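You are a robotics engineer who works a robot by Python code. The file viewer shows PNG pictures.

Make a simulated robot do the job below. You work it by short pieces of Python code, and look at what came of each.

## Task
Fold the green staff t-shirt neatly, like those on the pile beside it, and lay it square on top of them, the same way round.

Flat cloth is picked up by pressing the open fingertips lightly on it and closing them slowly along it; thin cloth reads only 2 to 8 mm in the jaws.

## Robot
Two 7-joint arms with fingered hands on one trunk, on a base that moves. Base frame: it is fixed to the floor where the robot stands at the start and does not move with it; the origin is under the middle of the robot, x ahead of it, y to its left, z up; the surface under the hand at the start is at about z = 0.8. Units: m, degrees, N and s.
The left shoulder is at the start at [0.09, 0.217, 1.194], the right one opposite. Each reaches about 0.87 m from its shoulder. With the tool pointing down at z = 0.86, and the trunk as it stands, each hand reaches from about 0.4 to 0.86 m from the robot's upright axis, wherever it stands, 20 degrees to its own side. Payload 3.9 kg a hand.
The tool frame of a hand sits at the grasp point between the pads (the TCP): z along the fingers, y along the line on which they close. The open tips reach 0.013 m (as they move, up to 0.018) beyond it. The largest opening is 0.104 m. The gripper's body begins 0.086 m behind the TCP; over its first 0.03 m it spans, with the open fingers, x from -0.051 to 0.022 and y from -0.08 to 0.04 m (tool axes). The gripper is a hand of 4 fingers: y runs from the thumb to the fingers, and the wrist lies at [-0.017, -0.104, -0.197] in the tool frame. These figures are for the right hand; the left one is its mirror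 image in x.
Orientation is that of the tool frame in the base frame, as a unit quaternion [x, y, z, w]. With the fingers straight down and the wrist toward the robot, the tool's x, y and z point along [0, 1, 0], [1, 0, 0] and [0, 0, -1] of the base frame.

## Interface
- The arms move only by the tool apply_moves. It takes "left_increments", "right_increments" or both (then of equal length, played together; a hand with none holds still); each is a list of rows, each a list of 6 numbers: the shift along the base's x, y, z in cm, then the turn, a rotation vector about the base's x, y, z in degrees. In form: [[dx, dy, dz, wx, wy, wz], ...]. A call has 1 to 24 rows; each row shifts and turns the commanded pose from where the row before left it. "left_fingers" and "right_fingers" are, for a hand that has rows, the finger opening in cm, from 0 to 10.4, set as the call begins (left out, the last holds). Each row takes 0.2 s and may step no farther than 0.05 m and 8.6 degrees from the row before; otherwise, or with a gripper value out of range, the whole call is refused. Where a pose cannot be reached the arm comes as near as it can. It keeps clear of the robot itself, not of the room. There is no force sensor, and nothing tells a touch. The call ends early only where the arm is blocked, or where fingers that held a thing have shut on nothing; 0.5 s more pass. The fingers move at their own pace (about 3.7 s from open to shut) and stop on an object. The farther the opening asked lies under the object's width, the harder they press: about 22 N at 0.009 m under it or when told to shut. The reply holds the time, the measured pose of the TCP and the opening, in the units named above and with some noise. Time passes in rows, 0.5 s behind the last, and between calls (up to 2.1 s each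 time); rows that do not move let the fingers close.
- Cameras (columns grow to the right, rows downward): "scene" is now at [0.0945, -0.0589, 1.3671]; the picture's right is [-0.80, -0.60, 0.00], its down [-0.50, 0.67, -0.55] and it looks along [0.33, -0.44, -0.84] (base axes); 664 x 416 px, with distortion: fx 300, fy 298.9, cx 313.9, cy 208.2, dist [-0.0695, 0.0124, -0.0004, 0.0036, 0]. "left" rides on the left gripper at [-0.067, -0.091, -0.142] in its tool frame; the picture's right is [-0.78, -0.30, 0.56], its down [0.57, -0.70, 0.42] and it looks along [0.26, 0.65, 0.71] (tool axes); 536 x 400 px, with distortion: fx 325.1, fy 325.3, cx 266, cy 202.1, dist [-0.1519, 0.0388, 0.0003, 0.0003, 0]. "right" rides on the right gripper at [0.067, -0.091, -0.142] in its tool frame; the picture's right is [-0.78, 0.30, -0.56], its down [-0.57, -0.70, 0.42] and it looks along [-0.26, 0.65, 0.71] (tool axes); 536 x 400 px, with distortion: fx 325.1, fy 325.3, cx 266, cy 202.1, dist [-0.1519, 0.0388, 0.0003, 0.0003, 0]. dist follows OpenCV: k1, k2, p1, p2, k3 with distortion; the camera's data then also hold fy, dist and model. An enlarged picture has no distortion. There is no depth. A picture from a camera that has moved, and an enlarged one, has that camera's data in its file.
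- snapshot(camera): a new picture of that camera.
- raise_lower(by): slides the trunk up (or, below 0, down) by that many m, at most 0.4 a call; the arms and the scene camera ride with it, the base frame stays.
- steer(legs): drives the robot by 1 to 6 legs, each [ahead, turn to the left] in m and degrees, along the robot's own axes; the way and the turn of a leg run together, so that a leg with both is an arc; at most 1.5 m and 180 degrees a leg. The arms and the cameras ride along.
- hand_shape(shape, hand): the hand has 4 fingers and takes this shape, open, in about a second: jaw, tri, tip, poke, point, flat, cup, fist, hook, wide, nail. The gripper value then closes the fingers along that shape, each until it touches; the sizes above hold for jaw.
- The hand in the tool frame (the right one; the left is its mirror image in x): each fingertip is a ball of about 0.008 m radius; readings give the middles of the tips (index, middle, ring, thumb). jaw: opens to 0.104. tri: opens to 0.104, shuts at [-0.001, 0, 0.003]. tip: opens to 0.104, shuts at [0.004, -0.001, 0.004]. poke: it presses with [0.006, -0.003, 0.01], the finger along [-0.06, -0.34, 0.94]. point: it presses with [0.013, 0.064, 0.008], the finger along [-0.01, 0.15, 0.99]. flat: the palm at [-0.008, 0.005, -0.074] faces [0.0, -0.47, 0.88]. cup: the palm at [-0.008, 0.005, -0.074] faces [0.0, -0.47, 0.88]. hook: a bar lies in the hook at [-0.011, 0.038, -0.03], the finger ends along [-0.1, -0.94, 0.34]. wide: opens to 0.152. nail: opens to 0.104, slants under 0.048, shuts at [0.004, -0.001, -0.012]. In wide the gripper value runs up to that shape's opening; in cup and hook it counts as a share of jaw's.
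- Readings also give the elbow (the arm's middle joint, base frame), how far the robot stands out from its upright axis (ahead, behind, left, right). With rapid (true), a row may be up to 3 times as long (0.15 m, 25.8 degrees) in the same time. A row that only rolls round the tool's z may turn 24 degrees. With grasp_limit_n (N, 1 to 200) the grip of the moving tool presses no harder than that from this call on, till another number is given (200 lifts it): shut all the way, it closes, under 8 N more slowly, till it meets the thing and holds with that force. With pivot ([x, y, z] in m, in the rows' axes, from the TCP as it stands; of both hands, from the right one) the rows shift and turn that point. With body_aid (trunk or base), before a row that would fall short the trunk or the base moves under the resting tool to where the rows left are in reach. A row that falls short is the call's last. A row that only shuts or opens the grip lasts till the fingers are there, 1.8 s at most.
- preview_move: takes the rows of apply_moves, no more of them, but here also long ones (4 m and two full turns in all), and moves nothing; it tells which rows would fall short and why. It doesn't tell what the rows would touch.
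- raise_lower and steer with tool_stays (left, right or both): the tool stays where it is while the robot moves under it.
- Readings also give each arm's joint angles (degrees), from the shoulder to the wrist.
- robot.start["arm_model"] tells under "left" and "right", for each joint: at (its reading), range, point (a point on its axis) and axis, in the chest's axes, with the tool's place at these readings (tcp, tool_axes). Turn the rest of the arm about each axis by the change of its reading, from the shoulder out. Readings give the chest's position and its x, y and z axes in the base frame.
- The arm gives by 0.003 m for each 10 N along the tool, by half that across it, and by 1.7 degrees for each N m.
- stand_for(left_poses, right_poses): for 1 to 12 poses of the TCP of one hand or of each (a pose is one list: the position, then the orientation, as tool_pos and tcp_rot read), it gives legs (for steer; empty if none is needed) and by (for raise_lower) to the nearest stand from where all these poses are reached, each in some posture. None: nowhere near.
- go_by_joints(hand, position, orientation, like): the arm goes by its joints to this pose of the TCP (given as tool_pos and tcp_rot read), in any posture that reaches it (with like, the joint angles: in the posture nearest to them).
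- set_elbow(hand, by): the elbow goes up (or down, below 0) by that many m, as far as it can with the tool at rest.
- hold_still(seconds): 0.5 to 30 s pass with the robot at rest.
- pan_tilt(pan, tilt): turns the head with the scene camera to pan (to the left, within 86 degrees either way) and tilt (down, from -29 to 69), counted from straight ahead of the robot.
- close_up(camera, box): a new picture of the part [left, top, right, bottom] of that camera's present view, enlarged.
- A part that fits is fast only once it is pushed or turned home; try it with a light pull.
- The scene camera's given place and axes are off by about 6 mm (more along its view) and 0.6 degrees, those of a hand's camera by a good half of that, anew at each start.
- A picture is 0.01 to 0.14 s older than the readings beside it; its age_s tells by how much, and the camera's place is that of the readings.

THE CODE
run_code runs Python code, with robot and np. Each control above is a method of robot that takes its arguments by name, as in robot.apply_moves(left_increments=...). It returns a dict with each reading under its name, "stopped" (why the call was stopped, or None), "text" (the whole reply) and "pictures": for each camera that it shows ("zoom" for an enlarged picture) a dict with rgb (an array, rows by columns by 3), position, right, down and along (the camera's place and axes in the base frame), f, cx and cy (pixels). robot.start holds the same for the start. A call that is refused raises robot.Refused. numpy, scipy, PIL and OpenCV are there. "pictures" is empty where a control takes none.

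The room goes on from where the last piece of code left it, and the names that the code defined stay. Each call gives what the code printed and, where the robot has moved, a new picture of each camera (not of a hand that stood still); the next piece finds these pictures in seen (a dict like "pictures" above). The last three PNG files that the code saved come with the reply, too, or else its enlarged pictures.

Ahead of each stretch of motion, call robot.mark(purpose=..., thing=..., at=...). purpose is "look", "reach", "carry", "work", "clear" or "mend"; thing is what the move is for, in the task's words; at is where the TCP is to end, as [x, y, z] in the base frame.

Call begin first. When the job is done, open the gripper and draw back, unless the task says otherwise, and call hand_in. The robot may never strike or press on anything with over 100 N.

Request:
begin()

```text
The code runs in /workdir/runs/start0.
clock: 0.0
left_tool_pos: [0.5814, -0.1103, 1.0829]
left_tcp_rot: [0.708, 0.707, -0.001, -0.004]
left_gripper_width: 0.1037
left_shape: jaw
left_fingertips: [[-0.0111, 0.0591, 0.0036], [0.0108, 0.0602, 0.004], [0.035, 0.0594, -0.0002], [0.0006, -0.0599, 0.0007]]
left_joint angles: [95.2, 27.9, -63.3, 76.6, -118.5, 87.9, -114.2]
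left_elbow: [0.3772, 0.2309, 1.2401]
right_tool_pos: [0.3617, -0.4274, 1.0698]
right_tcp_rot: [0.706, 0.708, -0.001, 0.002]
right_gripper_width: 0.1037
right_shape: jaw
right_fingertips: [[0.0117, 0.0587, 0.003], [-0.0105, 0.0607, 0.0042], [-0.0354, 0.0585, -0.0001], [-0.0003, -0.06, 0.0017]]
right_joint angles: [-2.8, 42.8, 56.2, 125.0, -116.4, 112.9, 172.3]
right_elbow: [0.074, -0.4378, 0.9772]
trunk travel left (down, up): [-0.625, 0.315]
robot x, y, heading: [-0.0034, 0.0033, -0.1]
stands out: [0.66, 0.24, 0.3, 0.55]
chest position: [0.0002, -0.0001, 1.1721]
chest axes: [[1.0, 0.0, -0.0002], [0.0, 1.0, 0.0002], [0.0002, -0.0002, 1.0]]
head pan, tilt: [-53.0, 56.7]
at 0 s; pictures: scene, right, left
```

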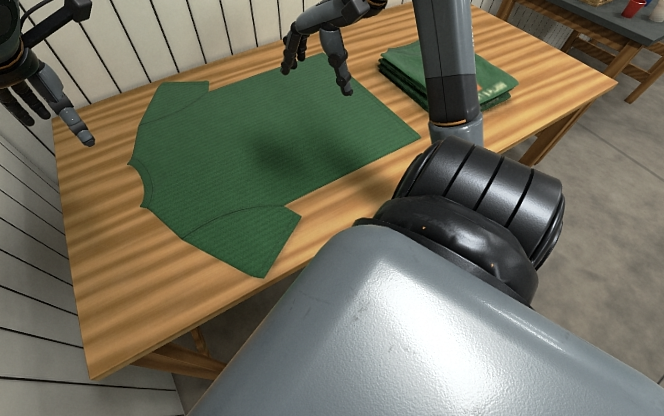

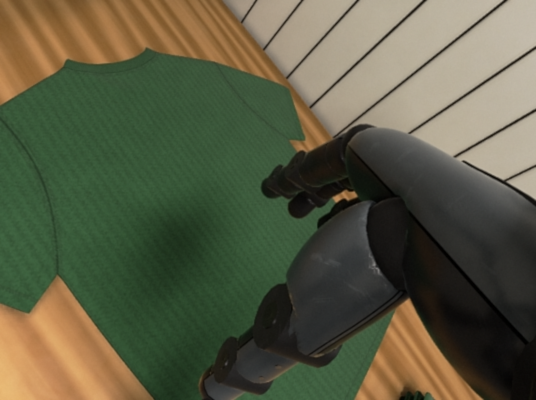

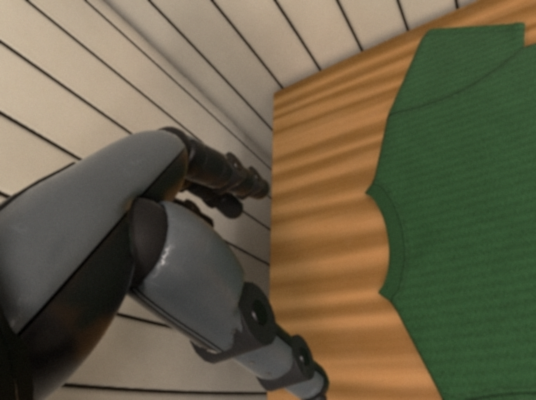

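```python
import json
print(robot.start.keys())
print(robot.start['text'])
print({k:{kk:(vv if kk!='rgb' else vv.shape) for kk,vv in v.items()} for k,v in robot.start['pictures'].items()})
print(robot.start['arm_model'])
r=robot.close_up(camera='scene',box=[360,20,540,135])
print({kk:(vv if kk!='rgb' else vv.shape) for kk,vv in r['pictures']['zoom'].items()})
```

```text
dict_keys(['stopped', 'text', 'clock', 'left_tool_pos', 'left_tcp_rot', 'left_gripper_width', 'left_shape', 'left_fingertips', 'left_joint angles', 'left_elbow', 'right_tool_pos', 'right_tcp_rot', 'right_gripper_width', 'right_shape', 'right_fingertips', 'right_joint angles', 'right_elbow', 'trunk travel left (down, up)', 'robot x, y, heading', 'stands out', 'chest position', 'chest axes', 'head pan, tilt', 'pictures', 'arm_model'])
clock: 0.0
left_tool_pos: [0.5814, -0.1103, 1.0829]
left_tcp_rot: [0.708, 0.707, -0.001, -0.004]
left_gripper_width: 0.1037
left_shape: jaw
left_fingertips: [[-0.0111, 0.0591, 0.0036], [0.0108, 0.0602, 0.004], [0.035, 0.0594, -0.0002], [0.0006, -0.0599, 0.0007]]
left_joint angles: [95.2, 27.9, -63.3, 76.6, -118.5, 87.9, -114.2]
left_elbow: [0.3772, 0.2309, 1.2401]
right_tool_pos: [0.3617, -0.4274, 1.0698]
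right_tcp_rot: [0.706, 0.708, -0.001, 0.002]
right_gripper_width: 0.1037
right_shape: jaw
right_fingertips: [[0.0117, 0.0587, 0.003], [-0.0105, 0.0607, 0.0042], [-0.0354, 0.0585, -0.0001], [-0.0003, -0.06, 0.0017]]
right_joint angles: [-2.8, 42.8, 56.2, 125.0, -116.4, 112.9, 172.3]
right_elbow: [0.074, -0.4378, 0.9772]
trunk travel left (down, up): [-0.625, 0.315]
robot x, y, heading: [-0.0034, 0.0033, -0.1]
stands out: [0.66, 0.24, 0.3, 0.55]
chest position: [0.0002, -0.0001, 1.1721]
chest axes: [[1.0, 0.0, -0.0002], [0.0, 1.0, 0.0002], [0.0002, -0.0002, 1.0]]
head pan, tilt: [-53.0, 56.7]
{'scene': {'position': array([ 0.0945, -0.0589,  1.3671]), 'right': array([-0.7986, -0.6018,  0.    ]), 'down': array([-0.5033,  0.6678, -0.5484]), 'along': array([ 0.3301, -0.438 , -0.8362]), 'f': 300.0, 'cx': 313.9, 'cy': 208.2, 'fy': 298.9, 'dist': array([-0.0695,  0.0124, -0.0004,  0.0036,  0.    ]), 'model': 'radial', 'age_s': 0.03, 'rgb': (416, 664, 3)}, 'right': {'position': array([ 0.2711, -0.3601,  1.2115]), 'right': array([ 0.2979, -0.7712,  0.5625]), 'down': array([-0.6981, -0.5779, -0.4226]), 'along': array([ 0.6511, -0.2667, -0.7106]), 'f': 325.1, 'cx': 266.0, 'cy': 202.1, 'fy': 325.3, 'dist': array([-0.1519,  0.0388,  0.0003,  0.0003,  0.    ]), 'model': 'radial', 'age_s': 0.029, 'rgb': (400, 536, 3)}, 'left': {'position': array([ 0.4912, -0.1776,  1.2256]), 'right': array([-0.3024, -0.7735, -0.5571]), 'down': array([-0.7028,  0.5757, -0.418 ]), 'along': array([ 0.644 ,  0.2651, -0.7176]), 'f': 325.1, 'cx': 266.0, 'cy': 202.1, 'fy': 325.3, 'dist': array([-0.1519,  0.0388,  0.0003,  0.0003,  0.    ]), 'model': 'radial', 'age_s': 0.044, 'rgb': (400, 536, 3)}}
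{'left': {'at': [95.17, 27.86, -63.25, 76.56, -118.46, 87.91, -114.16], 'range': [[-66.0, 170.0], [-23.0, 147.0], [-147.0, 147.0], [2.0, 144.0], [-164.0, 164.0], [-115.0, 115.0], [-172.0, 172.0]], 'point': [[0.0698, 0.1537, 0.0001], [0.0903, 0.2166, 0.0214], [0.1752, 0.2297, 0.0335], [0.377, 0.2312, 0.0672], [0.4424, 0.1427, 0.093], [0.478, -0.094, 0.1082], [0.5108, -0.0939, 0.064]], 'axis': [[0.0, -0.9554, -0.2954], [-0.0902, -0.2942, 0.9515], [-0.9787, -0.1508, -0.1394], [0.1636, -0.1621, -0.9731], [-0.3482, 0.9135, -0.2107], [0.7336, 0.4054, 0.5455], [-0.596, -0.002, 0.803]], 'slides': [False, False, False, False, False, False, False], 'tcp': [0.5809, -0.1102, -0.0892], 'tool_axes': [[0.0022, 1.0, 0.0042], [1.0, -0.0022, -0.0073], [-0.0073, 0.0042, -1.0]]}, 'right': {'at': [-2.76, 42.84, 56.25, 124.96, -116.39, 112.9, 172.34], 'range': [[-66.0, 170.0], [-23.0, 147.0], [-147.0, 147.0], [2.0, 144.0], [-164.0, 164.0], [-115.0, 115.0], [-172.0, 172.0]], 'point': [[0.0698, -0.1533, 0.0001], [0.0688, -0.2228, 0.0001], [0.0651, -0.2818, -0.0634], [0.0734, -0.4378, -0.1955], [0.1359, -0.4777, -0.1102], [0.2566, -0.4437, 0.0942], [0.2898, -0.4437, 0.0504]], 'axis': [[0.0, -0.9553, 0.2957], [-0.9989, 0.0142, 0.0458], [-0.0432, -0.6798, -0.7321], [-0.819, -0.3956, 0.4157], [0.4937, -0.1167, 0.8618], [0.1021, 0.9919, 0.0758], [0.6034, -0.0012, -0.7974]], 'slides': [False, False, False, False, False, False, False], 'tcp': [0.3614, -0.4273, -0.1022], 'tool_axes': [[-0.0042, 1.0, -0.0047], [1.0, 0.0042, 0.002], [0.002, -0.0046, -1.0]]}}
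{'position': array([ 0.0945, -0.0589,  1.3671]), 'right': array([-0.7986, -0.6018,  0.    ]), 'down': array([-0.5033,  0.6678, -0.5484]), 'along': array([ 0.3301, -0.438 , -0.8362]), 'f': 989.7, 'cx': -136.6, 'cy': 658.3, 'age_s': 0.03, 'rgb': (415, 664, 3)}
at 0 s; pictures: 002_zoom.png
```

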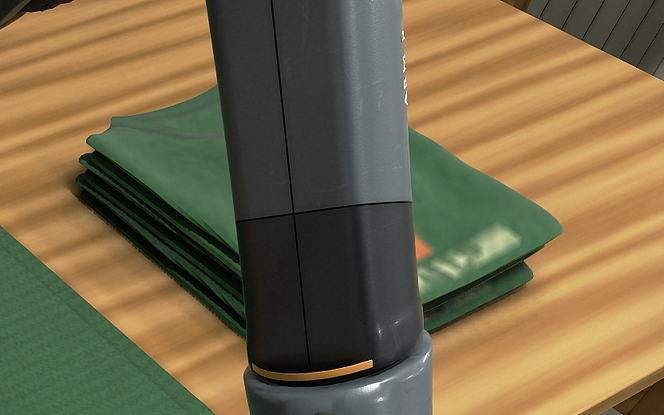

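```python
import cv2
from PIL import Image, ImageDraw
from scipy.spatial.transform import Rotation as Rot
def proj(p,P):
    P=np.asarray(P,float); d=P-p['position']
    x=d@p['right'];y=d@p['down'];z=d@p['along']
    z=np.where(z>1e-3,z,np.nan)
    x=x/z;y=y/z
    if 'dist' in p:
        k1,k2,p1,p2,k3=p['dist'];r2=x*x+y*y
        s=1+k1*r2+k2*r2**2+k3*r2**3
        bad=r2>2.5
        x,y=x*s+2*p1*x*y+p2*(r2+2*x*x), y*s+p1*(r2+2*y*y)+2*p2*x*y
        x=np.where(bad,np.nan,x)
    return np.stack([p['f']*x+p['cx'],p.get('fy',p['f'])*y+p['cy']],-1)
def ray(p,uv):
    uv=np.asarray(uv,float).reshape(-1,2)
    if 'dist' in p:
        K=np.array([[p['f'],0,p['cx']],[0,p.get('fy',p['f']),p['cy']],[0,0,1]])
        n=cv2.undistortPointsIter(uv.reshape(-1,1,2),K,np.array(p['dist']),None,None,(3,100,1e-9)).reshape(-1,2)
    else:
        n=(uv-[p['cx'],p['cy']])/p['f']
    return n[:,:1]*p['right']+n[:,1:]*p['down']+p['along']
def unp(p,uv,z=0.8):
    d=ray(p,uv);t=(z-p['position'][2])/d[:,2]
    return p['position']+d*t[:,None]
def tri(obs):
    A=np.zeros((3,3));b=np.zeros(3);L=[]
    for p,uv in obs:
        d=ray(p,uv)[0];d/=np.linalg.norm(d);M=np.eye(3)-np.outer(d,d);A+=M;b+=M@p['position'];L.append((M,p['position']))
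    X=np.linalg.solve(A,b)
    return X,[round(float(np.linalg.norm(M@(X-o))),4) for M,o in L]
def top(p,z=0.8,xr=(-0.4,1.2),yr=(-1.5,0.4),s=500,grid=0.1,name=None):
    # picture up = +x, picture right = -y
    H=int((xr[1]-xr[0])*s);W=int((yr[1]-yr[0])*s)
    X=xr[1]-np.arange(H)/s;Y=yr[1]-np.arange(W)/s
    XX,YY=np.meshgrid(X,Y,indexing='ij')
    uv=np.nan_to_num(proj(p,np.stack([XX,YY,np.full_like(XX,z)],-1)),nan=-100).astype(np.float32)
    im=cv2.remap(p['rgb'],uv[...,0],uv[...,1],cv2.INTER_CUBIC)
    if grid:
        o=im.copy()
        for x in np.arange(np.ceil(xr[0]/grid)*grid,xr[1],grid):
            r=int(round((xr[1]-x)*s));cv2.line(o,(0,r),(W,r),(255,255,255),1)
        for y in np.arange(np.ceil(yr[0]/grid)*grid,yr[1],grid):
            c=int(round((yr[1]-y)*s));cv2.line(o,(c,0),(c,H),(255,255,255),1)
        im=cv2.addWeighted(im,0.75,o,0.25,0)
        for x in np.arange(np.ceil(xr[0]/grid)*grid,xr[1],grid):
            r=int(round((xr[1]-x)*s));cv2.putText(im,'%.2f'%x,(2,r-2),0,0.4,(255,255,0),1)
        for y in np.arange(np.ceil(yr[0]/grid)*grid,yr[1],grid):
            c=int(round((yr[1]-y)*s));cv2.putText(im,'%.2f'%y,(c+2,12),0,0.4,(255,255,0),1)
    if name: Image.fromarray(im).save(name)
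    return im
S0=robot.start['pictures']
top(S0['scene'],name='t_scene.png')
top(S0['right'],name='t_right.png')
top(S0['left'],name='t_left.png');
```

```text
at 0 s; pictures: t_scene.png, t_right.png, t_left.png
```

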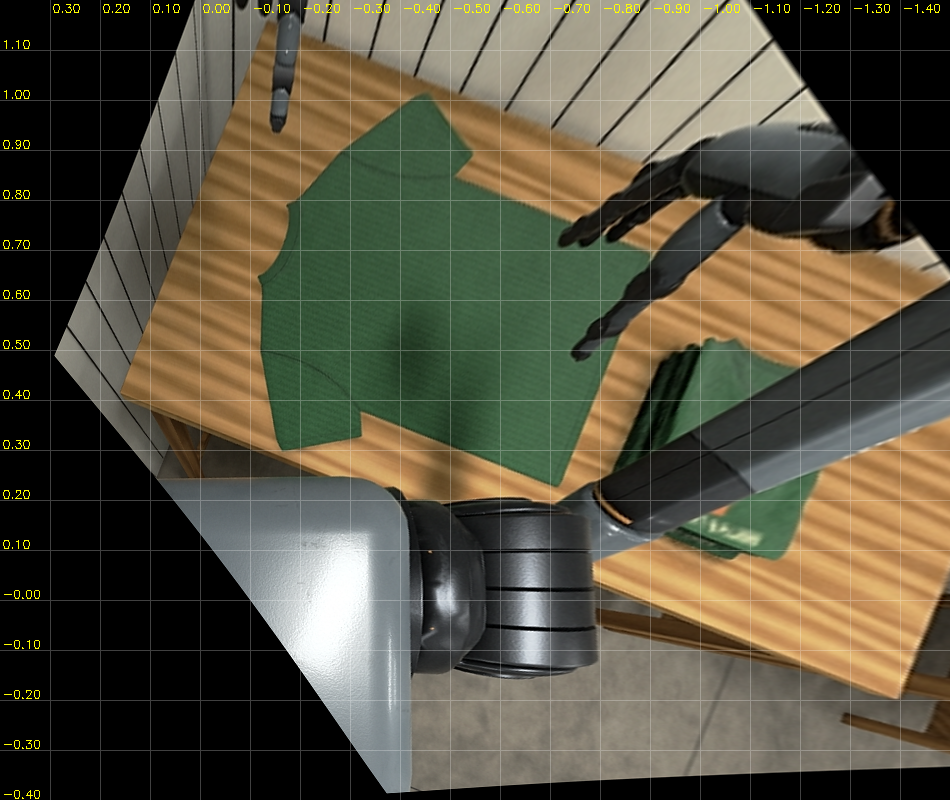

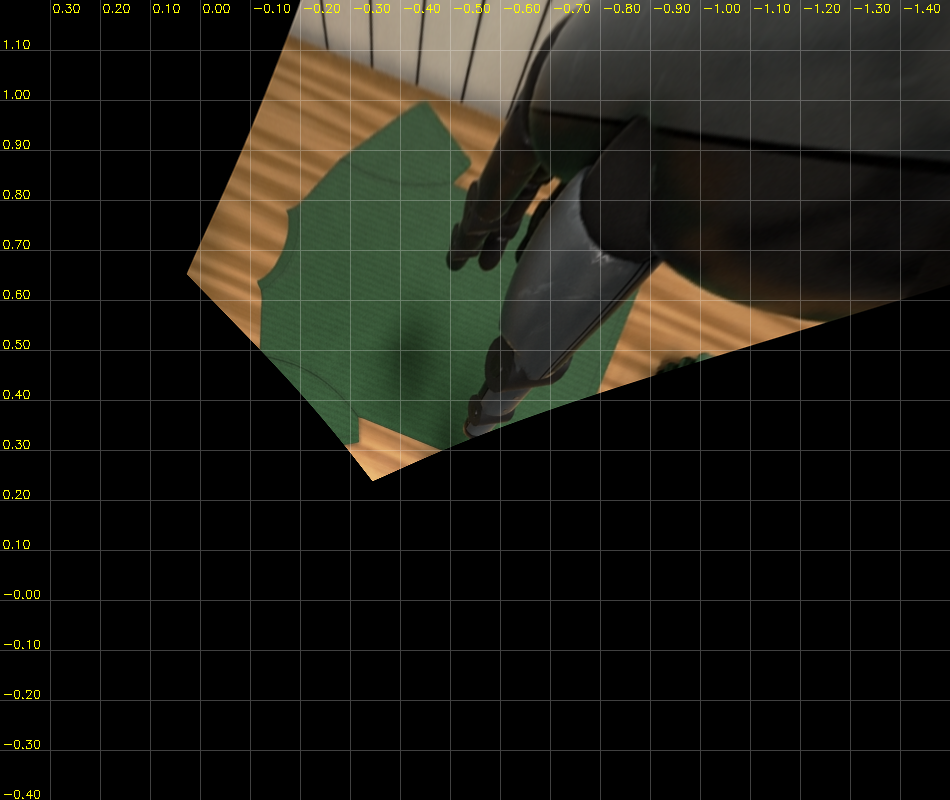

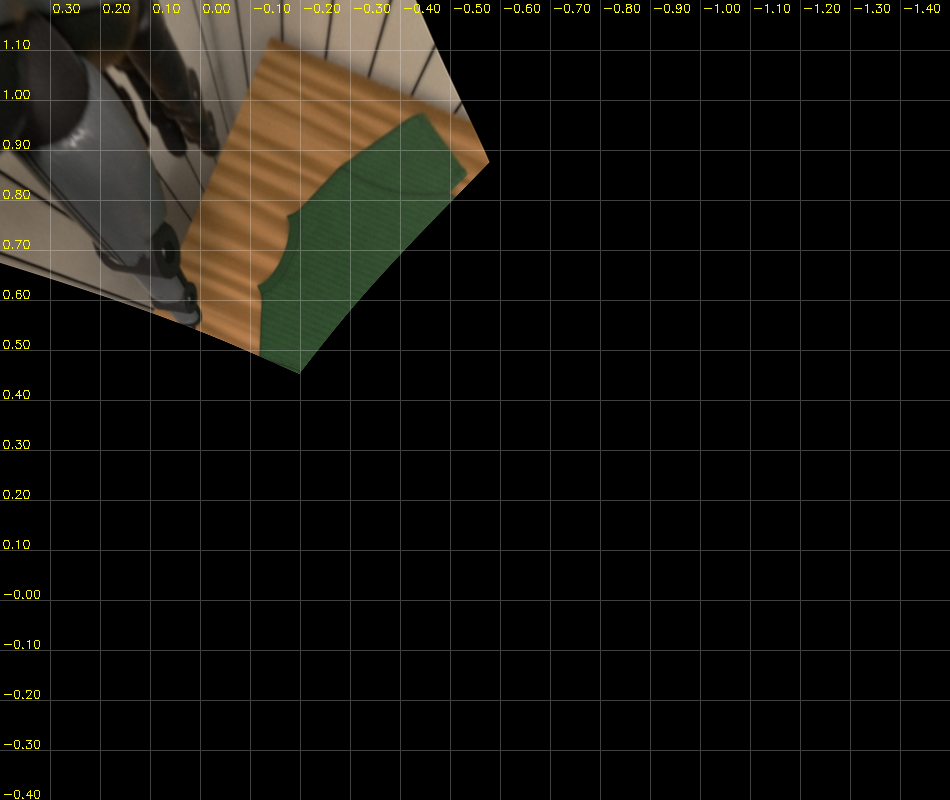

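```python
Z={}
Z['a']=robot.close_up(camera='scene',box=[110,60,290,173])['pictures']['zoom']
Z['b']=robot.close_up(camera='scene',box=[110,150,330,288])['pictures']['zoom']
Z['c']=robot.close_up(camera='scene',box=[290,35,470,148])['pictures']['zoom']
```

```text
at 0 s; pictures: 003_zoom.png, 004_zoom.png, 005_zoom.png
```

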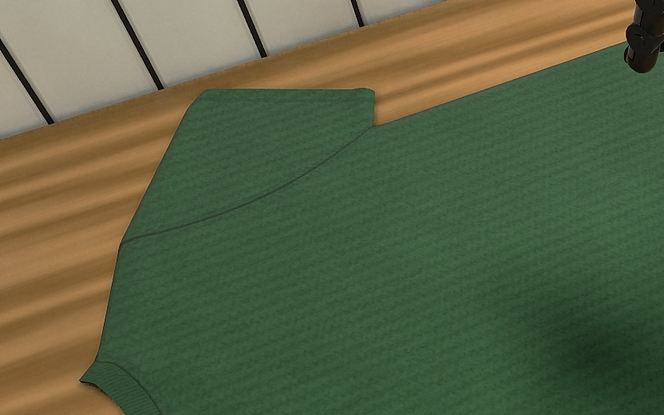

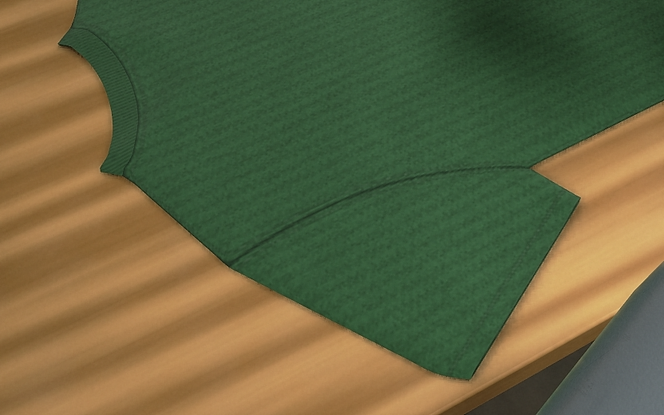

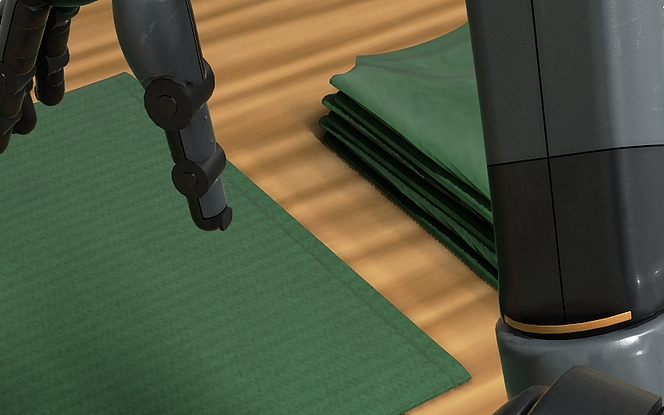

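```python
sc,rc,lc=S0['scene'],S0['right'],S0['left']
pts={
'col_far':[(Z['a'],(80,381)),(rc,(148,47.5)),(lc,(366,192))],
'col_near':[(Z['b'],(100,171)),(rc,(66,59)),(lc,(380,292))],
'slv_far_top':[(Z['a'],(205,89)),(rc,(289,87)),(lc,(430,29))],
'slv_far_bot':[(Z['a'],(375,90)),(rc,(304,139)),(lc,(524,23))],
'pit_near':[(Z['b'],(531,167)),(rc,(59,275))],
'slv_near_bot':[(Z['b'],(580,198)),(rc,(28,313))],
}
for k,o in pts.items():
    print(k,*tri(o))
    for p,uv in o: print('   ',unp(p,uv,0.8).round(3))
print('hem far',unp(Z['c'],(126,72)),'hem near',unp(Z['c'],(471,378)))
print('slv near top',unp(Z['b'],(470,379)),'sh near',unp(Z['b'],(229,266)),'sh far',unp(Z['a'],(120,245)),'pit far',unp(Z['a'],(373,126)))
print('table',unp(sc,[(89,379),(617,83),(473,5)]))
```

```text
col_far [ 0.77046219 -0.17458595  0.80832655] [0.007, 0.005, 0.0064]
    [[ 0.788 -0.172  0.8  ]]
    [[ 0.783 -0.175  0.8  ]]
    [[ 0.768 -0.175  0.8  ]]
col_near [ 0.62834579 -0.11640622  0.81096195] [0.0057, 0.003, 0.0036]
    [[ 0.645 -0.114  0.8  ]]
    [[ 0.637 -0.113  0.8  ]]
    [[ 0.628 -0.116  0.8  ]]
slv_far_top [ 0.96425382 -0.43870822  0.82128265] [0.0097, 0.007, 0.01]
    [[ 1.014 -0.452  0.8  ]]
    [[ 1.007 -0.45   0.8  ]]
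    [[ 0.973 -0.446  0.8  ]]
slv_far_bot [ 0.84336554 -0.52436473  0.82108601] [0.0083, 0.0056, 0.0085]
    [[ 0.887 -0.546  0.8  ]]
    [[ 0.874 -0.539  0.8  ]]
    [[ 0.852 -0.533  0.8  ]]
pit_near [ 0.36783254 -0.31772764  0.809931  ] [0.0033, 0.0033]
    [[ 0.376 -0.321  0.8  ]]
    [[ 0.367 -0.318  0.8  ]]
slv_near_bot [ 0.31785636 -0.31640968  0.81508847] [0.0034, 0.0034]
    [[ 0.327 -0.322  0.8  ]]
    [[ 0.316 -0.316  0.8  ]]
hem far [[ 0.69202866 -0.90272062  0.8       ]] hem near [[ 0.2242891  -0.71262864  0.8       ]]
slv near top [[ 0.29732854 -0.16341495  0.8       ]] sh near [[ 0.49692286 -0.12066442  0.8       ]] sh far [[ 0.89220877 -0.27739581  0.8       ]] pit far [[ 0.84704828 -0.50776075  0.8       ]]
table [[ 0.41669273  0.16122937  0.8       ]
 [-0.19540398 -1.38441155  0.8       ]
 [ 0.40851763 -1.63897263  0.8       ]]
at 0 s; pictures: none, as the robot has not moved
```

```python
from scipy.optimize import least_squares
AM=robot.start['arm_model']
def rotm(a,t):
    a=np.asarray(a,float);a=a/np.linalg.norm(a);K=np.array([[0,-a[2],a[1]],[a[2],0,-a[0]],[-a[1],a[0],0]])
    return np.eye(3)+np.sin(t)*K+(1-np.cos(t))*K@K
def fk(h,q,full=False):
    m=AM[h];R=np.eye(3);t=np.zeros(3);P=[];Ax=[]
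    for i in range(7):
        p=np.array(m['point'][i]);P.append(R@p+t);Ax.append(R@np.array(m['axis'][i]))
        Ri=rotm(m['axis'][i],np.radians(q[i]-m['at'][i]))
        t=R@(p-Ri@p)+t;R=R@Ri
    pos=R@np.array(m['tcp'])+t;RR=R@np.array(m['tool_axes']).T
    return (pos,RR,np.array(P),np.array(Ax)) if full else (pos,RR)
def ik(h,pos,R,q0,w=0.002,margin=3):
    rg=np.array(AM[h]['range']);lo=rg[:,0]+margin;hi=rg[:,1]-margin
    q0=np.clip(np.array(q0,float),lo+.01,hi-.01)
    def f(q):
        p,RR=fk(h,q)
        return np.r_[(p-pos)*100,Rot.from_matrix(RR@R.T).as_rotvec()*20,(q-q0)*w]
    s=least_squares(f,q0,bounds=(lo,hi),max_nfev=60)
    return s.x,np.linalg.norm(s.fun[:3])/100,np.degrees(np.linalg.norm(s.fun[3:6])/20)
R0=np.array([[0,1,0],[1,0,0],[0,0,-1]],float).T
def Rz(d): return rotm([0,0,1],np.radians(d))
def Ry(d): return rotm([0,1,0],np.radians(d))
def Rx(d): return rotm([1,0,0],np.radians(d))
def ori(yaw=0,tilt=0,roll=0):
    # tilt>0: fingers point ahead (wrist lower and farther back)
    return Rz(yaw)@Ry(-tilt)@Rx(roll)@R0
for h in ['left','right']:
    p,R,P,A=fk(h,AM[h]['at'],True);print(h,p,np.linalg.norm(P[3]-P[1]),np.linalg.norm(P[5]-P[3]),np.linalg.norm(P[6]-P[5]),np.linalg.norm(p-P[5]))
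qL=AM['left']['at']
for cz in [1.172,1.1,1.03]:
  for tilt in [0,15,30,45]:
    q=qL;best=None;mn=None
    for x in np.arange(0.6,1.05,0.01):
        q,e,a=ik('left',np.array([x,0.23,0.81-cz]),ori(0,tilt),q)
        if e<0.002 and a<1: best=(round(x,2),q.round(0))
    print(cz,tilt,best)
robot.close_up(camera='scene',box=[80,280,300,416]);robot.close_up(camera='scene',box=[464,60,664,260]);
```

```text
left [ 0.5809 -0.1102 -0.0892] 0.290702063976161 0.3429825651545571 0.055040803046467295 0.2231985887052156
right [ 0.3614 -0.4273 -0.1022] 0.29069833160855946 0.342816481517444 0.054960713241369065 0.22321505325582325
1.172 0 (np.float64(0.78), array([  70.,   36.,  -81.,   31.,  -91.,   35., -169.]))
1.172 15 (np.float64(0.82), array([  66.,   33.,  -74.,   26., -101.,   19., -168.]))
1.172 30 (np.float64(0.85), array([  66.,   27.,  -76.,   18., -125.,    2., -142.]))
1.172 45 (np.float64(0.85), array([  51.,   20.,  -16.,   21., -161.,  -12., -166.]))
1.1 0 (np.float64(0.79), array([  74.,   40.,  -75.,   34.,  -95.,   43., -169.]))
1.1 15 (np.float64(0.84), array([  73.,   36.,  -78.,   28.,  -95.,   25., -169.]))
1.1 30 (np.float64(0.87), array([  63.,   30.,  -46.,   25., -127.,   12., -169.]))
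1.1 45 (np.float64(0.89), array([  66.,   21.,  -30.,    8., -161.,  -10., -152.]))
1.03 0 (np.float64(0.8), array([  81.,   43.,  -79.,   35.,  -91.,   48., -169.]))
1.03 15 (np.float64(0.85), array([  79.,   39.,  -79.,   30.,  -92.,   31., -169.]))
1.03 30 (np.float64(0.89), array([  76.,   34.,  -79.,   22.,  -95.,   12., -169.]))
1.03 45 (np.float64(0.91), array([  70.,   27.,  -43.,   17., -155.,   -0., -145.]))
at 0 s; pictures: 006_zoom.png, 007_zoom.png
```

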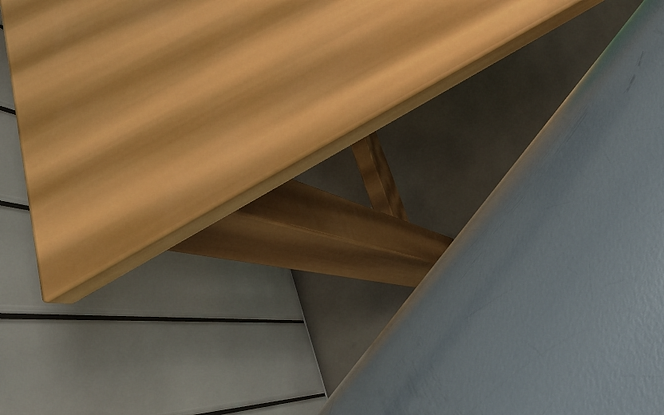

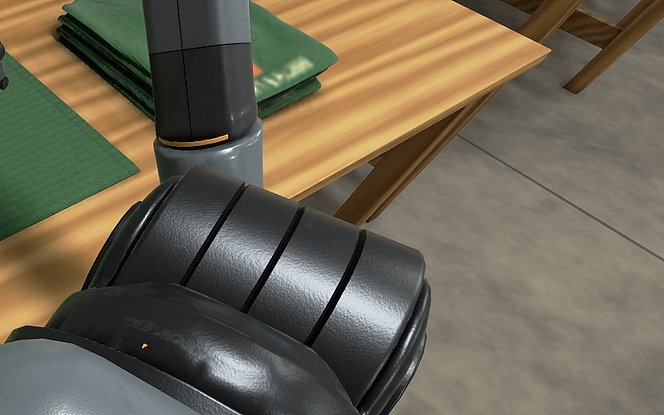

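```python
TH=-21.6
RT=Rz(TH)
def T2B(P): return np.asarray(P,float)@RT.T
def B2T(P): return np.asarray(P,float)@RT
def ikfast(h,pos,R,q0,n=60,margin=4):
    rg=np.array(AM[h]['range']);lo=rg[:,0]+margin;hi=rg[:,1]-margin
    q=np.clip(np.array(q0,float),lo,hi)
    for it in range(n):
        p,RR,P,A=fk(h,q,True)
        e=np.r_[pos-p,0.25*Rot.from_matrix(R@RR.T).as_rotvec()]
        if np.linalg.norm(e)<2e-4: break
        J=np.vstack([np.cross(A,p-P).T,0.25*A.T])
        free=np.ones(7)
        for k in range(3):
            Jf=J*free
            dq=np.degrees(Jf.T@np.linalg.solve(Jf@Jf.T+1e-4*np.eye(6),e))
            bad=((q<=lo+1e-6)&(dq<0))|((q>=hi-1e-6)&(dq>0))
            if not bad.any(): break
            free[bad]=0
        m=np.abs(dq).max()
        if m>15: dq*=15/m
        q=np.clip(q+dq,lo,hi)
    return q,np.linalg.norm(e)
rng=np.random.default_rng(0)
def rel(base,P,R,cz):
    Rb=Rz(base[2]);return Rb.T@(np.array(P)-[base[0],base[1],cz]),Rb.T@R
def sols(h,base,P,R,cz=1.172,n=14):
    p,Rr=rel(base,P,R,cz);rg=np.array(AM[h]['range']);out={}
    for i in range(n):
        fam=1 if i%2 else -1
        q0=np.array([rng.uniform(0,90),rng.uniform(10,80),rng.uniform(-90,90),rng.uniform(30,110),rng.uniform(-150,150),fam*rng.uniform(20,90),rng.uniform(-160,160)])
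        q,e=ikfast(h,p,Rr,q0,40)
        if e<1e-3:
            mg=np.minimum(q-rg[:,0],rg[:,1]-q).min()
            k=(int(np.sign(q[5])),int(np.sign(q[6])) if q[5]>0 else 0)
            if k not in out or mg>out[k][0]: out[k]=(round(mg),q.round().astype(int).tolist(),round(fk(h,q,True)[2][3][2]+cz,2))
    return out
import time;t=time.time()
B1=(-0.12,-0.3,0);B2=(0.06,-0.3,-12);B3=(0.06,-0.3,-35)
for nm,h,b,P,R in [
 ('near slv','left',B1,(0.385,-0.07,0.81),ori()),('pull','left',B1,(0.215,-0.07,0.83),ori()),('land','left',B1,(0.6,-0.07,0.83),ori(0,-20)),
 ('near hem','right',B1,(0.5,-0.55,0.81),ori()),('pull','right',B1,(0.33,-0.55,0.83),ori()),('land','right',B1,(0.52,-0.55,0.83),ori(0,-20)),
 ('far slv','left',B2,(0.885,-0.07,0.81),ori()),('land','left',B2,(0.48,-0.07,0.83),ori(0,30)),
 ('far hem','right',B2,(0.765,-0.55,0.81),ori()),('land','right',B2,(0.58,-0.55,0.83),ori(0,30)),
 ('hem','left',B3,(0.65,-0.55,0.81),ori(-90)),('col','left',B3,(0.65,0.08,0.83),ori(-90,30)),('pick','left',B3,(0.65,-0.22,0.81),ori(-90)),
 ('hem','right',B3,(0.45,-0.55,0.81),ori(-90)),('col','right',B3,(0.45,0.08,0.83),ori(-90)),('pick','right',B3,(0.45,-0.22,0.81),ori(-90)),
 ('hem+','right',B3,(0.45,-0.55,0.81),ori(90)),('col+','right',B3,(0.45,0.08,0.83),ori(90))]:
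    print(nm,h,sols(h,b,P,R,1.13))
print(time.time()-t)
```

```text
near slv left {(-1, 0): (17, [0, 30, -18, 127, 12, -82, 31], np.float64(0.88)), (1, -1): (26, [28, 78, -40, 118, -132, 58, -127], np.float64(1.08))}
pull left {}
land left {(-1, 0): (49, [72, 43, -74, 59, 78, -66, 33], np.float64(1.1)), (1, 1): (13, [84, -10, 103, 59, 111, 70, 143], np.float64(1.08))}
near hem right {(-1, 0): (36, [51, 72, -71, 108, 40, -50, 68], np.float64(1.09)), (1, -1): (24, [99, 67, -123, 90, -107, 26, -120], np.float64(1.23))}
pull right {(-1, 0): (9, [-8, -5, -4, 135, -5, -91, -2], np.float64(0.84))}
land right {(-1, 0): (38, [50, 54, -50, 88, 61, -77, 40], np.float64(1.05)), (1, 1): (8, [52, -15, 55, 84, 147, 94, 145], np.float64(0.96)), (1, -1): (13, [62, 58, -61, 67, -103, 68, -159], np.float64(1.1))}
far slv left {(1, 1): (8, [58, 7, 67, 52, 156, 60, 149], np.float64(0.99)), (-1, 0): (57, [59, 54, -67, 59, 61, -44, 40], np.float64(1.07))}
land left {(-1, 0): (4, [142, 114, 143, 137, -57, -66, 139], np.float64(1.2))}
far hem right {(-1, 0): (53, [55, 30, -52, 69, 40, -57, 36], np.float64(1.01))}
land right {(-1, 0): (24, [81, 71, -123, 120, -28, -53, 133], np.float64(1.17)), (1, 1): (5, [-10, -18, 9, 118, -157, 48, 138], np.float64(0.85))}
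hem left {(-1, 0): (49, [41, 47, -42, 95, 70, -59, -14], np.float64(1.0)), (1, 1): (11, [99, 54, -136, 86, 9, 17, 92], np.float64(1.22))}
col left {(-1, 0): (5, [-15, 69, 31, 43, 129, -110, -104], np.float64(1.04)), (1, 1): (9, [-6, 87, -63, 36, 19, 106, 39], np.float64(1.09))}
pick left {(-1, 0): (30, [-14, 57, 15, 114, 87, -76, -47], np.float64(0.98)), (1, 1): (41, [13, 106, -53, 100, -25, 38, 85], np.float64(1.19))}
hem right {(-1, 0): (5, [77, 25, -90, 110, 59, -110, 156], np.float64(1.08))}
col right {}
pick right {}
hem+ right {(-1, 0): (21, [40, 24, -40, 100, 82, -94, -61], np.float64(0.94)), (1, 1): (30, [48, 30, -48, 77, -89, 85, 98], np.float64(0.98))}
col+ right {}
2.950460195541382
at 0 s; pictures: none, as the robot has not moved
```

```python
z6=robot.close_up(camera='scene',box=[80,280,300,416])['pictures']['zoom']
print('wall foot',B2T(unp(z6,[(290,270),(326,396)],0.0)))
print('table corner',B2T(unp(z6,[(43,302),(600,0),(0,0)],0.8)))
for k,uv in {'back edge':[(0,140),(440,0)]}.items(): print(k,B2T(unp(Z['a'],uv,0.8)))
for nm,p,uv in [('colF',Z['a'],(80,381)),('colN',Z['b'],(100,171)),('shF',Z['a'],(120,245)),('shN',Z['b'],(229,266)),('slvFt',Z['a'],(205,89)),('slvNt',Z['b'],(470,379)),('slvFb',Z['a'],(375,90)),('slvNb',Z['b'],(580,198)),('pitF',Z['a'],(373,126)),('pitN',Z['b'],(531,167)),('hemF',Z['c'],(126,72)),('hemN',Z['c'],(471,378))]:
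    print(nm,B2T(unp(p,uv,0.803))[0].round(3))
print(robot.stand_for(left_poses=[list(T2B([1.06,-0.08,0.81]))+list(Rot.from_matrix(RT@ori()).as_quat())],right_poses=[list(T2B([0.94,-0.55,0.81]))+list(Rot.from_matrix(RT@ori()).as_quat())]))
robot.close_up(camera='scene',box=[450,45,540,120]);
```

```text
wall foot [[0.48787417 0.4438065  0.        ]
 [0.31374422 0.44478863 0.        ]]
table corner [[ 0.32664464  0.30276153  0.8       ]
 [ 0.3185521  -0.06701871  0.8       ]
 [ 0.54399573  0.30232504  0.8       ]]
back edge [[ 1.12744066  0.1288944   0.8       ]
 [ 1.13600348 -0.29034027  0.8       ]]
colF [0.793 0.13  0.803]
colN [0.639 0.131 0.803]
shF [0.927 0.07  0.803]
shN [0.504 0.07  0.803]
slvFt [ 1.103 -0.047  0.803]
slvNt [ 0.335 -0.042  0.803]
slvFb [ 1.02  -0.18   0.803]
slvNb [ 0.421 -0.178  0.803]
pitF [ 0.97  -0.16   0.803]
pitN [ 0.466 -0.16   0.803]
hemF [ 0.971 -0.582  0.803]
hemN [ 0.469 -0.577  0.803]
{'stopped': None, 'text': 'legs: [[0.0, -53.1], [0.375, 0.0], [0.0, 23.1]]\nby: -0.1', 'legs': [[0.0, -53.1], [0.375, 0.0], [0.0, 23.1]], 'by': -0.1, 'pictures': {}}
at 0 s; pictures: scene, 008_zoom.png, 010_zoom.png
```

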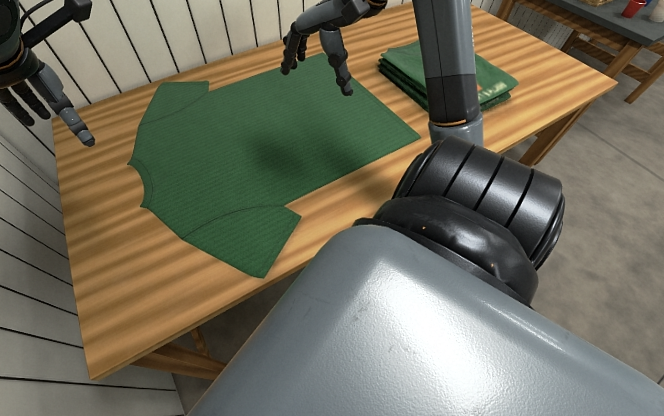

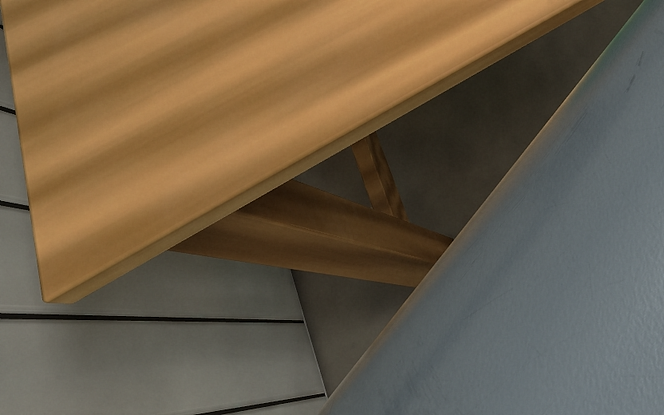

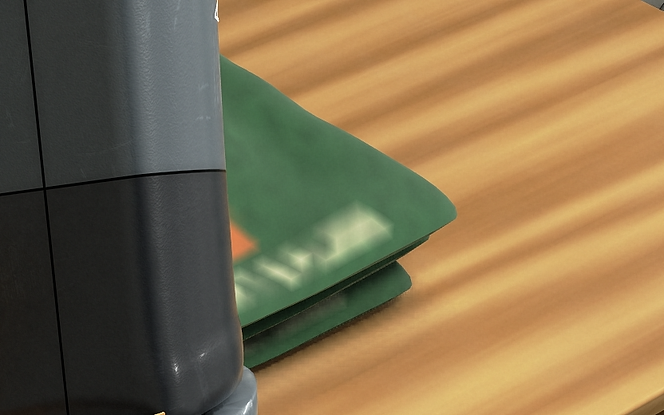

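```python
def best(h,base,P,R,cz,n=10,fam=-1):
    p,Rr=rel(base,P,R,cz);rg=np.array(AM[h]['range']);out=None
    for i in range(n):
        q0=np.array([rng.uniform(0,80),rng.uniform(10,80),rng.uniform(-80,20),rng.uniform(30,110),rng.uniform(0,110),fam*rng.uniform(20,90),rng.uniform(-90,90)])
        q,e=ikfast(h,p,Rr,q0,40)
        if e<1e-3 and np.sign(q[5])==fam:
            mg=np.minimum(q-rg[:,0],rg[:,1]-q).min();PP=fk(h,q,True)[2]
            if PP[3][2]+cz<0.92: continue
            if out is None or mg>out[0]: out=(round(mg),q.round().astype(int).tolist(),'elb',(Rz(base[2])@PP[3]+[base[0],base[1],cz]).round(2).tolist(),'wr_rel',PP[5][:2].round(2).tolist())
    return out
for B1 in [(-0.14,-0.055,-10),(-0.17,-0.067,-12),(-0.15,-0.15,-5)]:
  for cz in [1.17,1.1]:
    print(B1,cz)
    for nm,h,P,R in [('near slv','left',(0.395,-0.07,0.81),ori()),('pull','left',(0.24,-0.07,0.84),ori()),('land','left',(0.57,-0.07,0.83),ori(0,-30)),
     ('near hem','right',(0.505,-0.555,0.81),ori()),('pull','right',(0.35,-0.555,0.84),ori()),('land','right',(0.46,-0.555,0.83),ori(0,-30))]:
        print('  ',nm,best(h,B1,P,R,cz))
```

```text
(-0.14, -0.055, -10) 1.17
   near slv (30, [33, 41, -62, 114, 11, -85, 82], 'elb', [0.17, 0.27, 0.99], 'wr_rel', [0.42, 0.08])
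   pull (7, [-32, -16, -49, 126, -50, -78, 28], 'elb', [-0.17, 0.07, 0.92], 'wr_rel', [0.27, 0.05])
   land (35, [79, 20, -83, 37, 88, -70, 42], 'elb', [0.27, 0.1, 1.13], 'wr_rel', [0.71, 0.13])
   near hem (64, [61, 61, -80, 66, 84, -30, 13], 'elb', [0.07, -0.52, 1.13], 'wr_rel', [0.62, -0.41])
   pull (41, [7, 38, 5, 103, 41, -72, -3], 'elb', [-0.08, -0.47, 0.95], 'wr_rel', [0.47, -0.44])
   land (30, [68, 41, -68, 32, 87, -72, -7], 'elb', [0.15, -0.44, 1.12], 'wr_rel', [0.69, -0.4])
(-0.14, -0.055, -10) 1.1
   near slv (21, [45, 48, -64, 123, 24, -90, 88], 'elb', [0.2, 0.28, 0.98], 'wr_rel', [0.42, 0.08])
   pull None
   land (33, [77, 25, -66, 47, 75, -82, 45], 'elb', [0.27, 0.12, 1.07], 'wr_rel', [0.71, 0.13])
   near hem (71, [61, 66, -69, 73, 80, -40, 14], 'elb', [0.06, -0.53, 1.08], 'wr_rel', [0.62, -0.42])
   pull (35, [7, 70, -8, 109, 62, -59, 15], 'elb', [-0.11, -0.56, 1.0], 'wr_rel', [0.47, -0.44])
   land (42, [77, 51, -82, 45, 99, -73, -2], 'elb', [0.13, -0.47, 1.11], 'wr_rel', [0.69, -0.4])
(-0.17, -0.067, -12) 1.17
   near slv (32, [32, 44, -58, 112, 13, -82, 80], 'elb', [0.14, 0.26, 0.99], 'wr_rel', [0.45, 0.11])
   pull (8, [15, 40, -61, 136, -5, -100, 81], 'elb', [0.07, 0.27, 0.94], 'wr_rel', [0.3, 0.08])
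   land None
   near hem (49, [56, 44, -55, 51, 71, -42, 2], 'elb', [0.07, -0.49, 1.08], 'wr_rel', [0.66, -0.38])
   pull (46, [14, 44, -7, 98, 44, -67, 3], 'elb', [-0.09, -0.51, 0.97], 'wr_rel', [0.51, -0.41])
   land None
(-0.17, -0.067, -12) 1.1
   near slv (25, [39, 48, -55, 119, 22, -89, 80], 'elb', [0.17, 0.27, 0.96], 'wr_rel', [0.45, 0.11])
   pull None
   land (21, [83, 18, -71, 23, 82, -79, 33], 'elb', [0.24, 0.05, 1.08], 'wr_rel', [0.73, 0.17])
   near hem (58, [58, 51, -53, 60, 71, -49, 7], 'elb', [0.05, -0.51, 1.04], 'wr_rel', [0.66, -0.38])
   pull (41, [17, 55, -9, 103, 53, -70, 10], 'elb', [-0.09, -0.54, 0.95], 'wr_rel', [0.51, -0.41])
   land None
(-0.15, -0.15, -5) 1.17
   near slv (30, [14, 30, -39, 114, 3, -81, 54], 'elb', [0.05, 0.18, 0.92], 'wr_rel', [0.43, 0.13])
   pull None
   land (21, [76, 15, -68, 23, 77, -73, 27], 'elb', [0.24, 0.01, 1.12], 'wr_rel', [0.72, 0.16])
   near hem (64, [34, 52, -38, 80, 48, -50, 23], 'elb', [0.05, -0.59, 1.04], 'wr_rel', [0.59, -0.37])
   pull (28, [-2, 43, -3, 116, 35, -70, 15], 'elb', [-0.1, -0.57, 0.96], 'wr_rel', [0.43, -0.39])
   land (45, [63, 56, -70, 65, 84, -70, 17], 'elb', [0.12, -0.58, 1.13], 'wr_rel', [0.65, -0.37])
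(-0.15, -0.15, -5) 1.1
   near slv (21, [28, 45, -46, 123, 18, -87, 67], 'elb', [0.11, 0.23, 0.92], 'wr_rel', [0.43, 0.13])
   pull None
   land (33, [77, 25, -63, 41, 74, -82, 35], 'elb', [0.25, 0.06, 1.07], 'wr_rel', [0.72, 0.16])
   near hem (57, [37, 58, -35, 87, 53, -57, 24], 'elb', [0.05, -0.61, 0.99], 'wr_rel', [0.59, -0.37])
   pull (21, [0, 78, -10, 123, 54, -57, 35], 'elb', [-0.09, -0.66, 1.03], 'wr_rel', [0.43, -0.39])
   land (41, [70, 61, -73, 70, 90, -74, 18], 'elb', [0.12, -0.59, 1.1], 'wr_rel', [0.65, -0.37])
at 0 s; pictures: none, as the robot has not moved
```

```python
zp=robot.close_up(camera='scene',box=[365,30,455,120])['pictures']['zoom']
zq=robot.close_up(camera='scene',box=[360,20,540,135])['pictures']['zoom']
def topT(p,z=0.803,xr=(0.2,1.2),yr=(-1.1,0.35),s=700,grid=0.1,name=None):
    q=dict(p)
    for k in ['position','right','down','along']: q[k]=B2T(p[k])
    return top(q,z,xr,yr,s,grid,name)
def uT(p,uv,z=0.803): return B2T(unp(p,uv,z)).round(3)
print(uT(zq,[(80,195),(246,336),(533,276),(432,325)],0.806))
for z in [0.84,0.85,0.86,0.87]: print(z,uT(zq,[(86,141),(236,272),(563,228),(424,303),(412,130),(112,117)],z).tolist())
a=topT(zq,0.806,(0.35,0.95),(-1.15,-0.55),900,0.05);b=topT(zq,0.855,(0.35,0.95),(-1.15,-0.55),900,0.05)
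Image.fromarray(np.hstack([a,b])).save('pile.png');Image.fromarray(zp['rgb']).save('zp.png')
```

```text
[[ 0.776 -0.675  0.806]
 [ 0.535 -0.666  0.806]
 [ 0.461 -0.947  0.806]
 [ 0.462 -0.815  0.806]]
0.84 [[0.804, -0.697, 0.84], [0.576, -0.678, 0.84], [0.471, -0.971, 0.84], [0.463, -0.783, 0.84], [0.653, -0.982, 0.84], [0.825, -0.746, 0.84]]
0.85 [[0.791, -0.684, 0.85], [0.567, -0.666, 0.85], [0.464, -0.953, 0.85], [0.457, -0.769, 0.85], [0.643, -0.963, 0.85], [0.811, -0.732, 0.85]]
0.86 [[0.778, -0.671, 0.86], [0.558, -0.653, 0.86], [0.458, -0.935, 0.86], [0.45, -0.754, 0.86], [0.632, -0.945, 0.86], [0.798, -0.718, 0.86]]
0.87 [[0.764, -0.658, 0.87], [0.549, -0.641, 0.87], [0.451, -0.917, 0.87], [0.443, -0.74, 0.87], [0.622, -0.927, 0.87], [0.784, -0.704, 0.87]]
at 0 s; pictures: pile.png, zp.png
```

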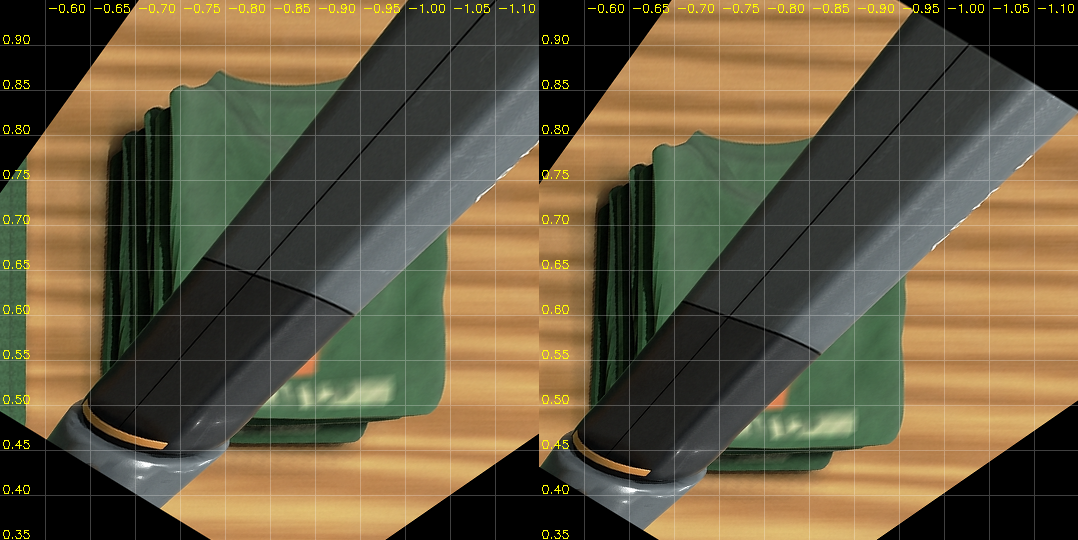

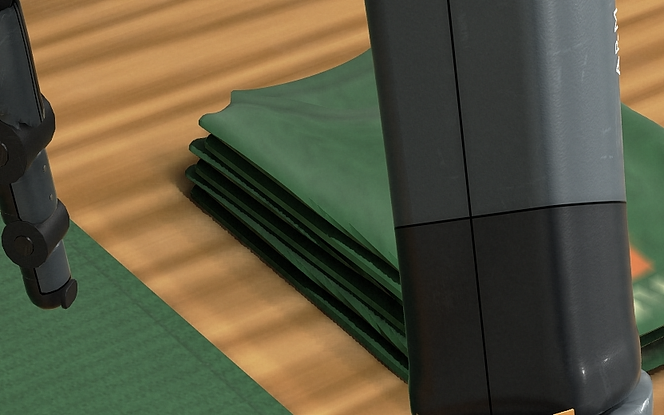

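```python
LOG=[('start',S0,robot.start)]
def quat(RTab): return Rot.from_matrix(RT@RTab).as_quat().tolist()
def show(r):
    global last
    last=r
    print('t',r.get('clock'),'stopped',r.get('stopped'))
    for h in ['left','right']:
        if h+'_tool_pos' not in r: continue
        R=RT.T@Rot.from_quat(r[h+'_tcp_rot']).as_matrix()
        e=Rot.from_matrix(R@R0.T).as_euler('ZYX',degrees=True)
        print(h,B2T(r[h+'_tool_pos']).round(4),'yaw,tilt,roll',(e*[1,-1,1]).round(1),'w',r[h+'_gripper_width'],'q',r[h+'_joint angles'],'elb',B2T(r[h+'_elbow']).round(2))
    b=r['robot x, y, heading'];print('base',B2T([b[0],b[1],0])[:2].round(3),round(b[2]-TH,1),'chest',B2T(r['chest position']).round(3),'out',r['stands out'],'head',r['head pan, tilt'])
robot.mark(purpose='reach',thing='green staff t-shirt, near sleeve and hem corner',at=T2B([0.505,-0.555,0.92]).tolist())
r=robot.steer(legs=[[-0.15,0],[0,-31.6]]);show(r)
```

```text
t 3.1 stopped None
left [ 0.413  -0.2672  1.0825] yaw,tilt,roll [-10.5  -0.6   0.2] w 0.1037 q [95.2, 27.9, -63.3, 76.7, -118.4, 87.9, -114.1] elb [0.27 0.1  1.24]
right [ 0.1403 -0.5398  1.07  ] yaw,tilt,roll [-10.1   0.1  -0.3] w 0.1037 q [-2.7, 42.9, 56.2, 125.0, -116.4, 112.9, 172.4] elb [-0.15 -0.5   0.98]
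base [-0.144 -0.054] -10.1 chest [-0.139 -0.055  1.172] out [0.66, 0.24, 0.3, 0.54] head [-53.0, 56.7]
at 3 s; pictures: scene, right, left
```

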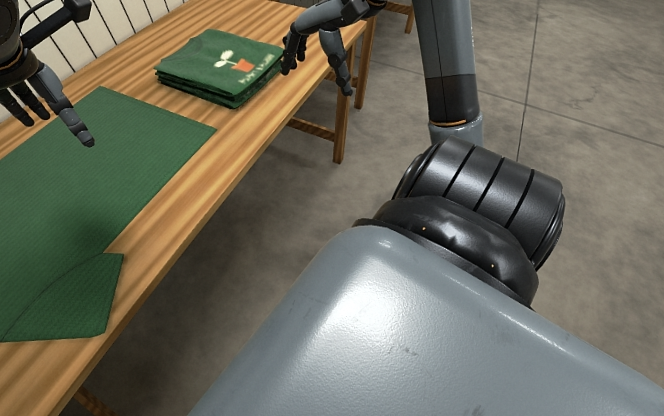

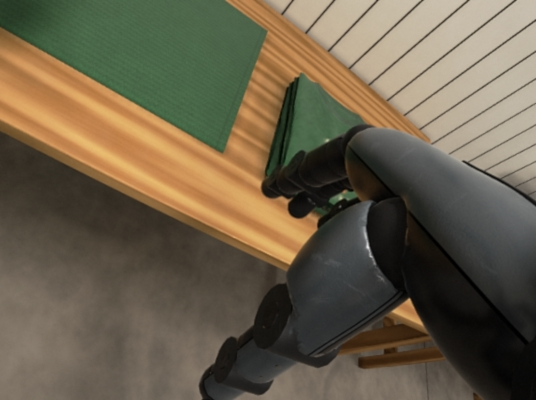

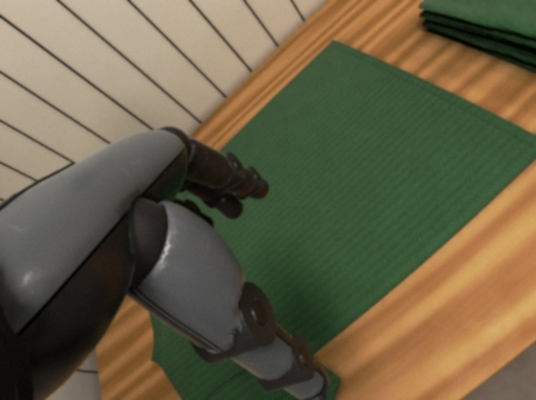

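```python
S1=dict(seen)
Z['pile1']=robot.close_up(camera='scene',box=[145,20,295,114])['pictures']['zoom']
Z['hem1']=robot.close_up(camera='scene',box=[80,60,240,160])['pictures']['zoom']
Z['slv1']=robot.close_up(camera='scene',box=[0,240,180,353])['pictures']['zoom']
```

```text
at 3 s; pictures: 016_zoom.png, 017_zoom.png, 018_zoom.png
```

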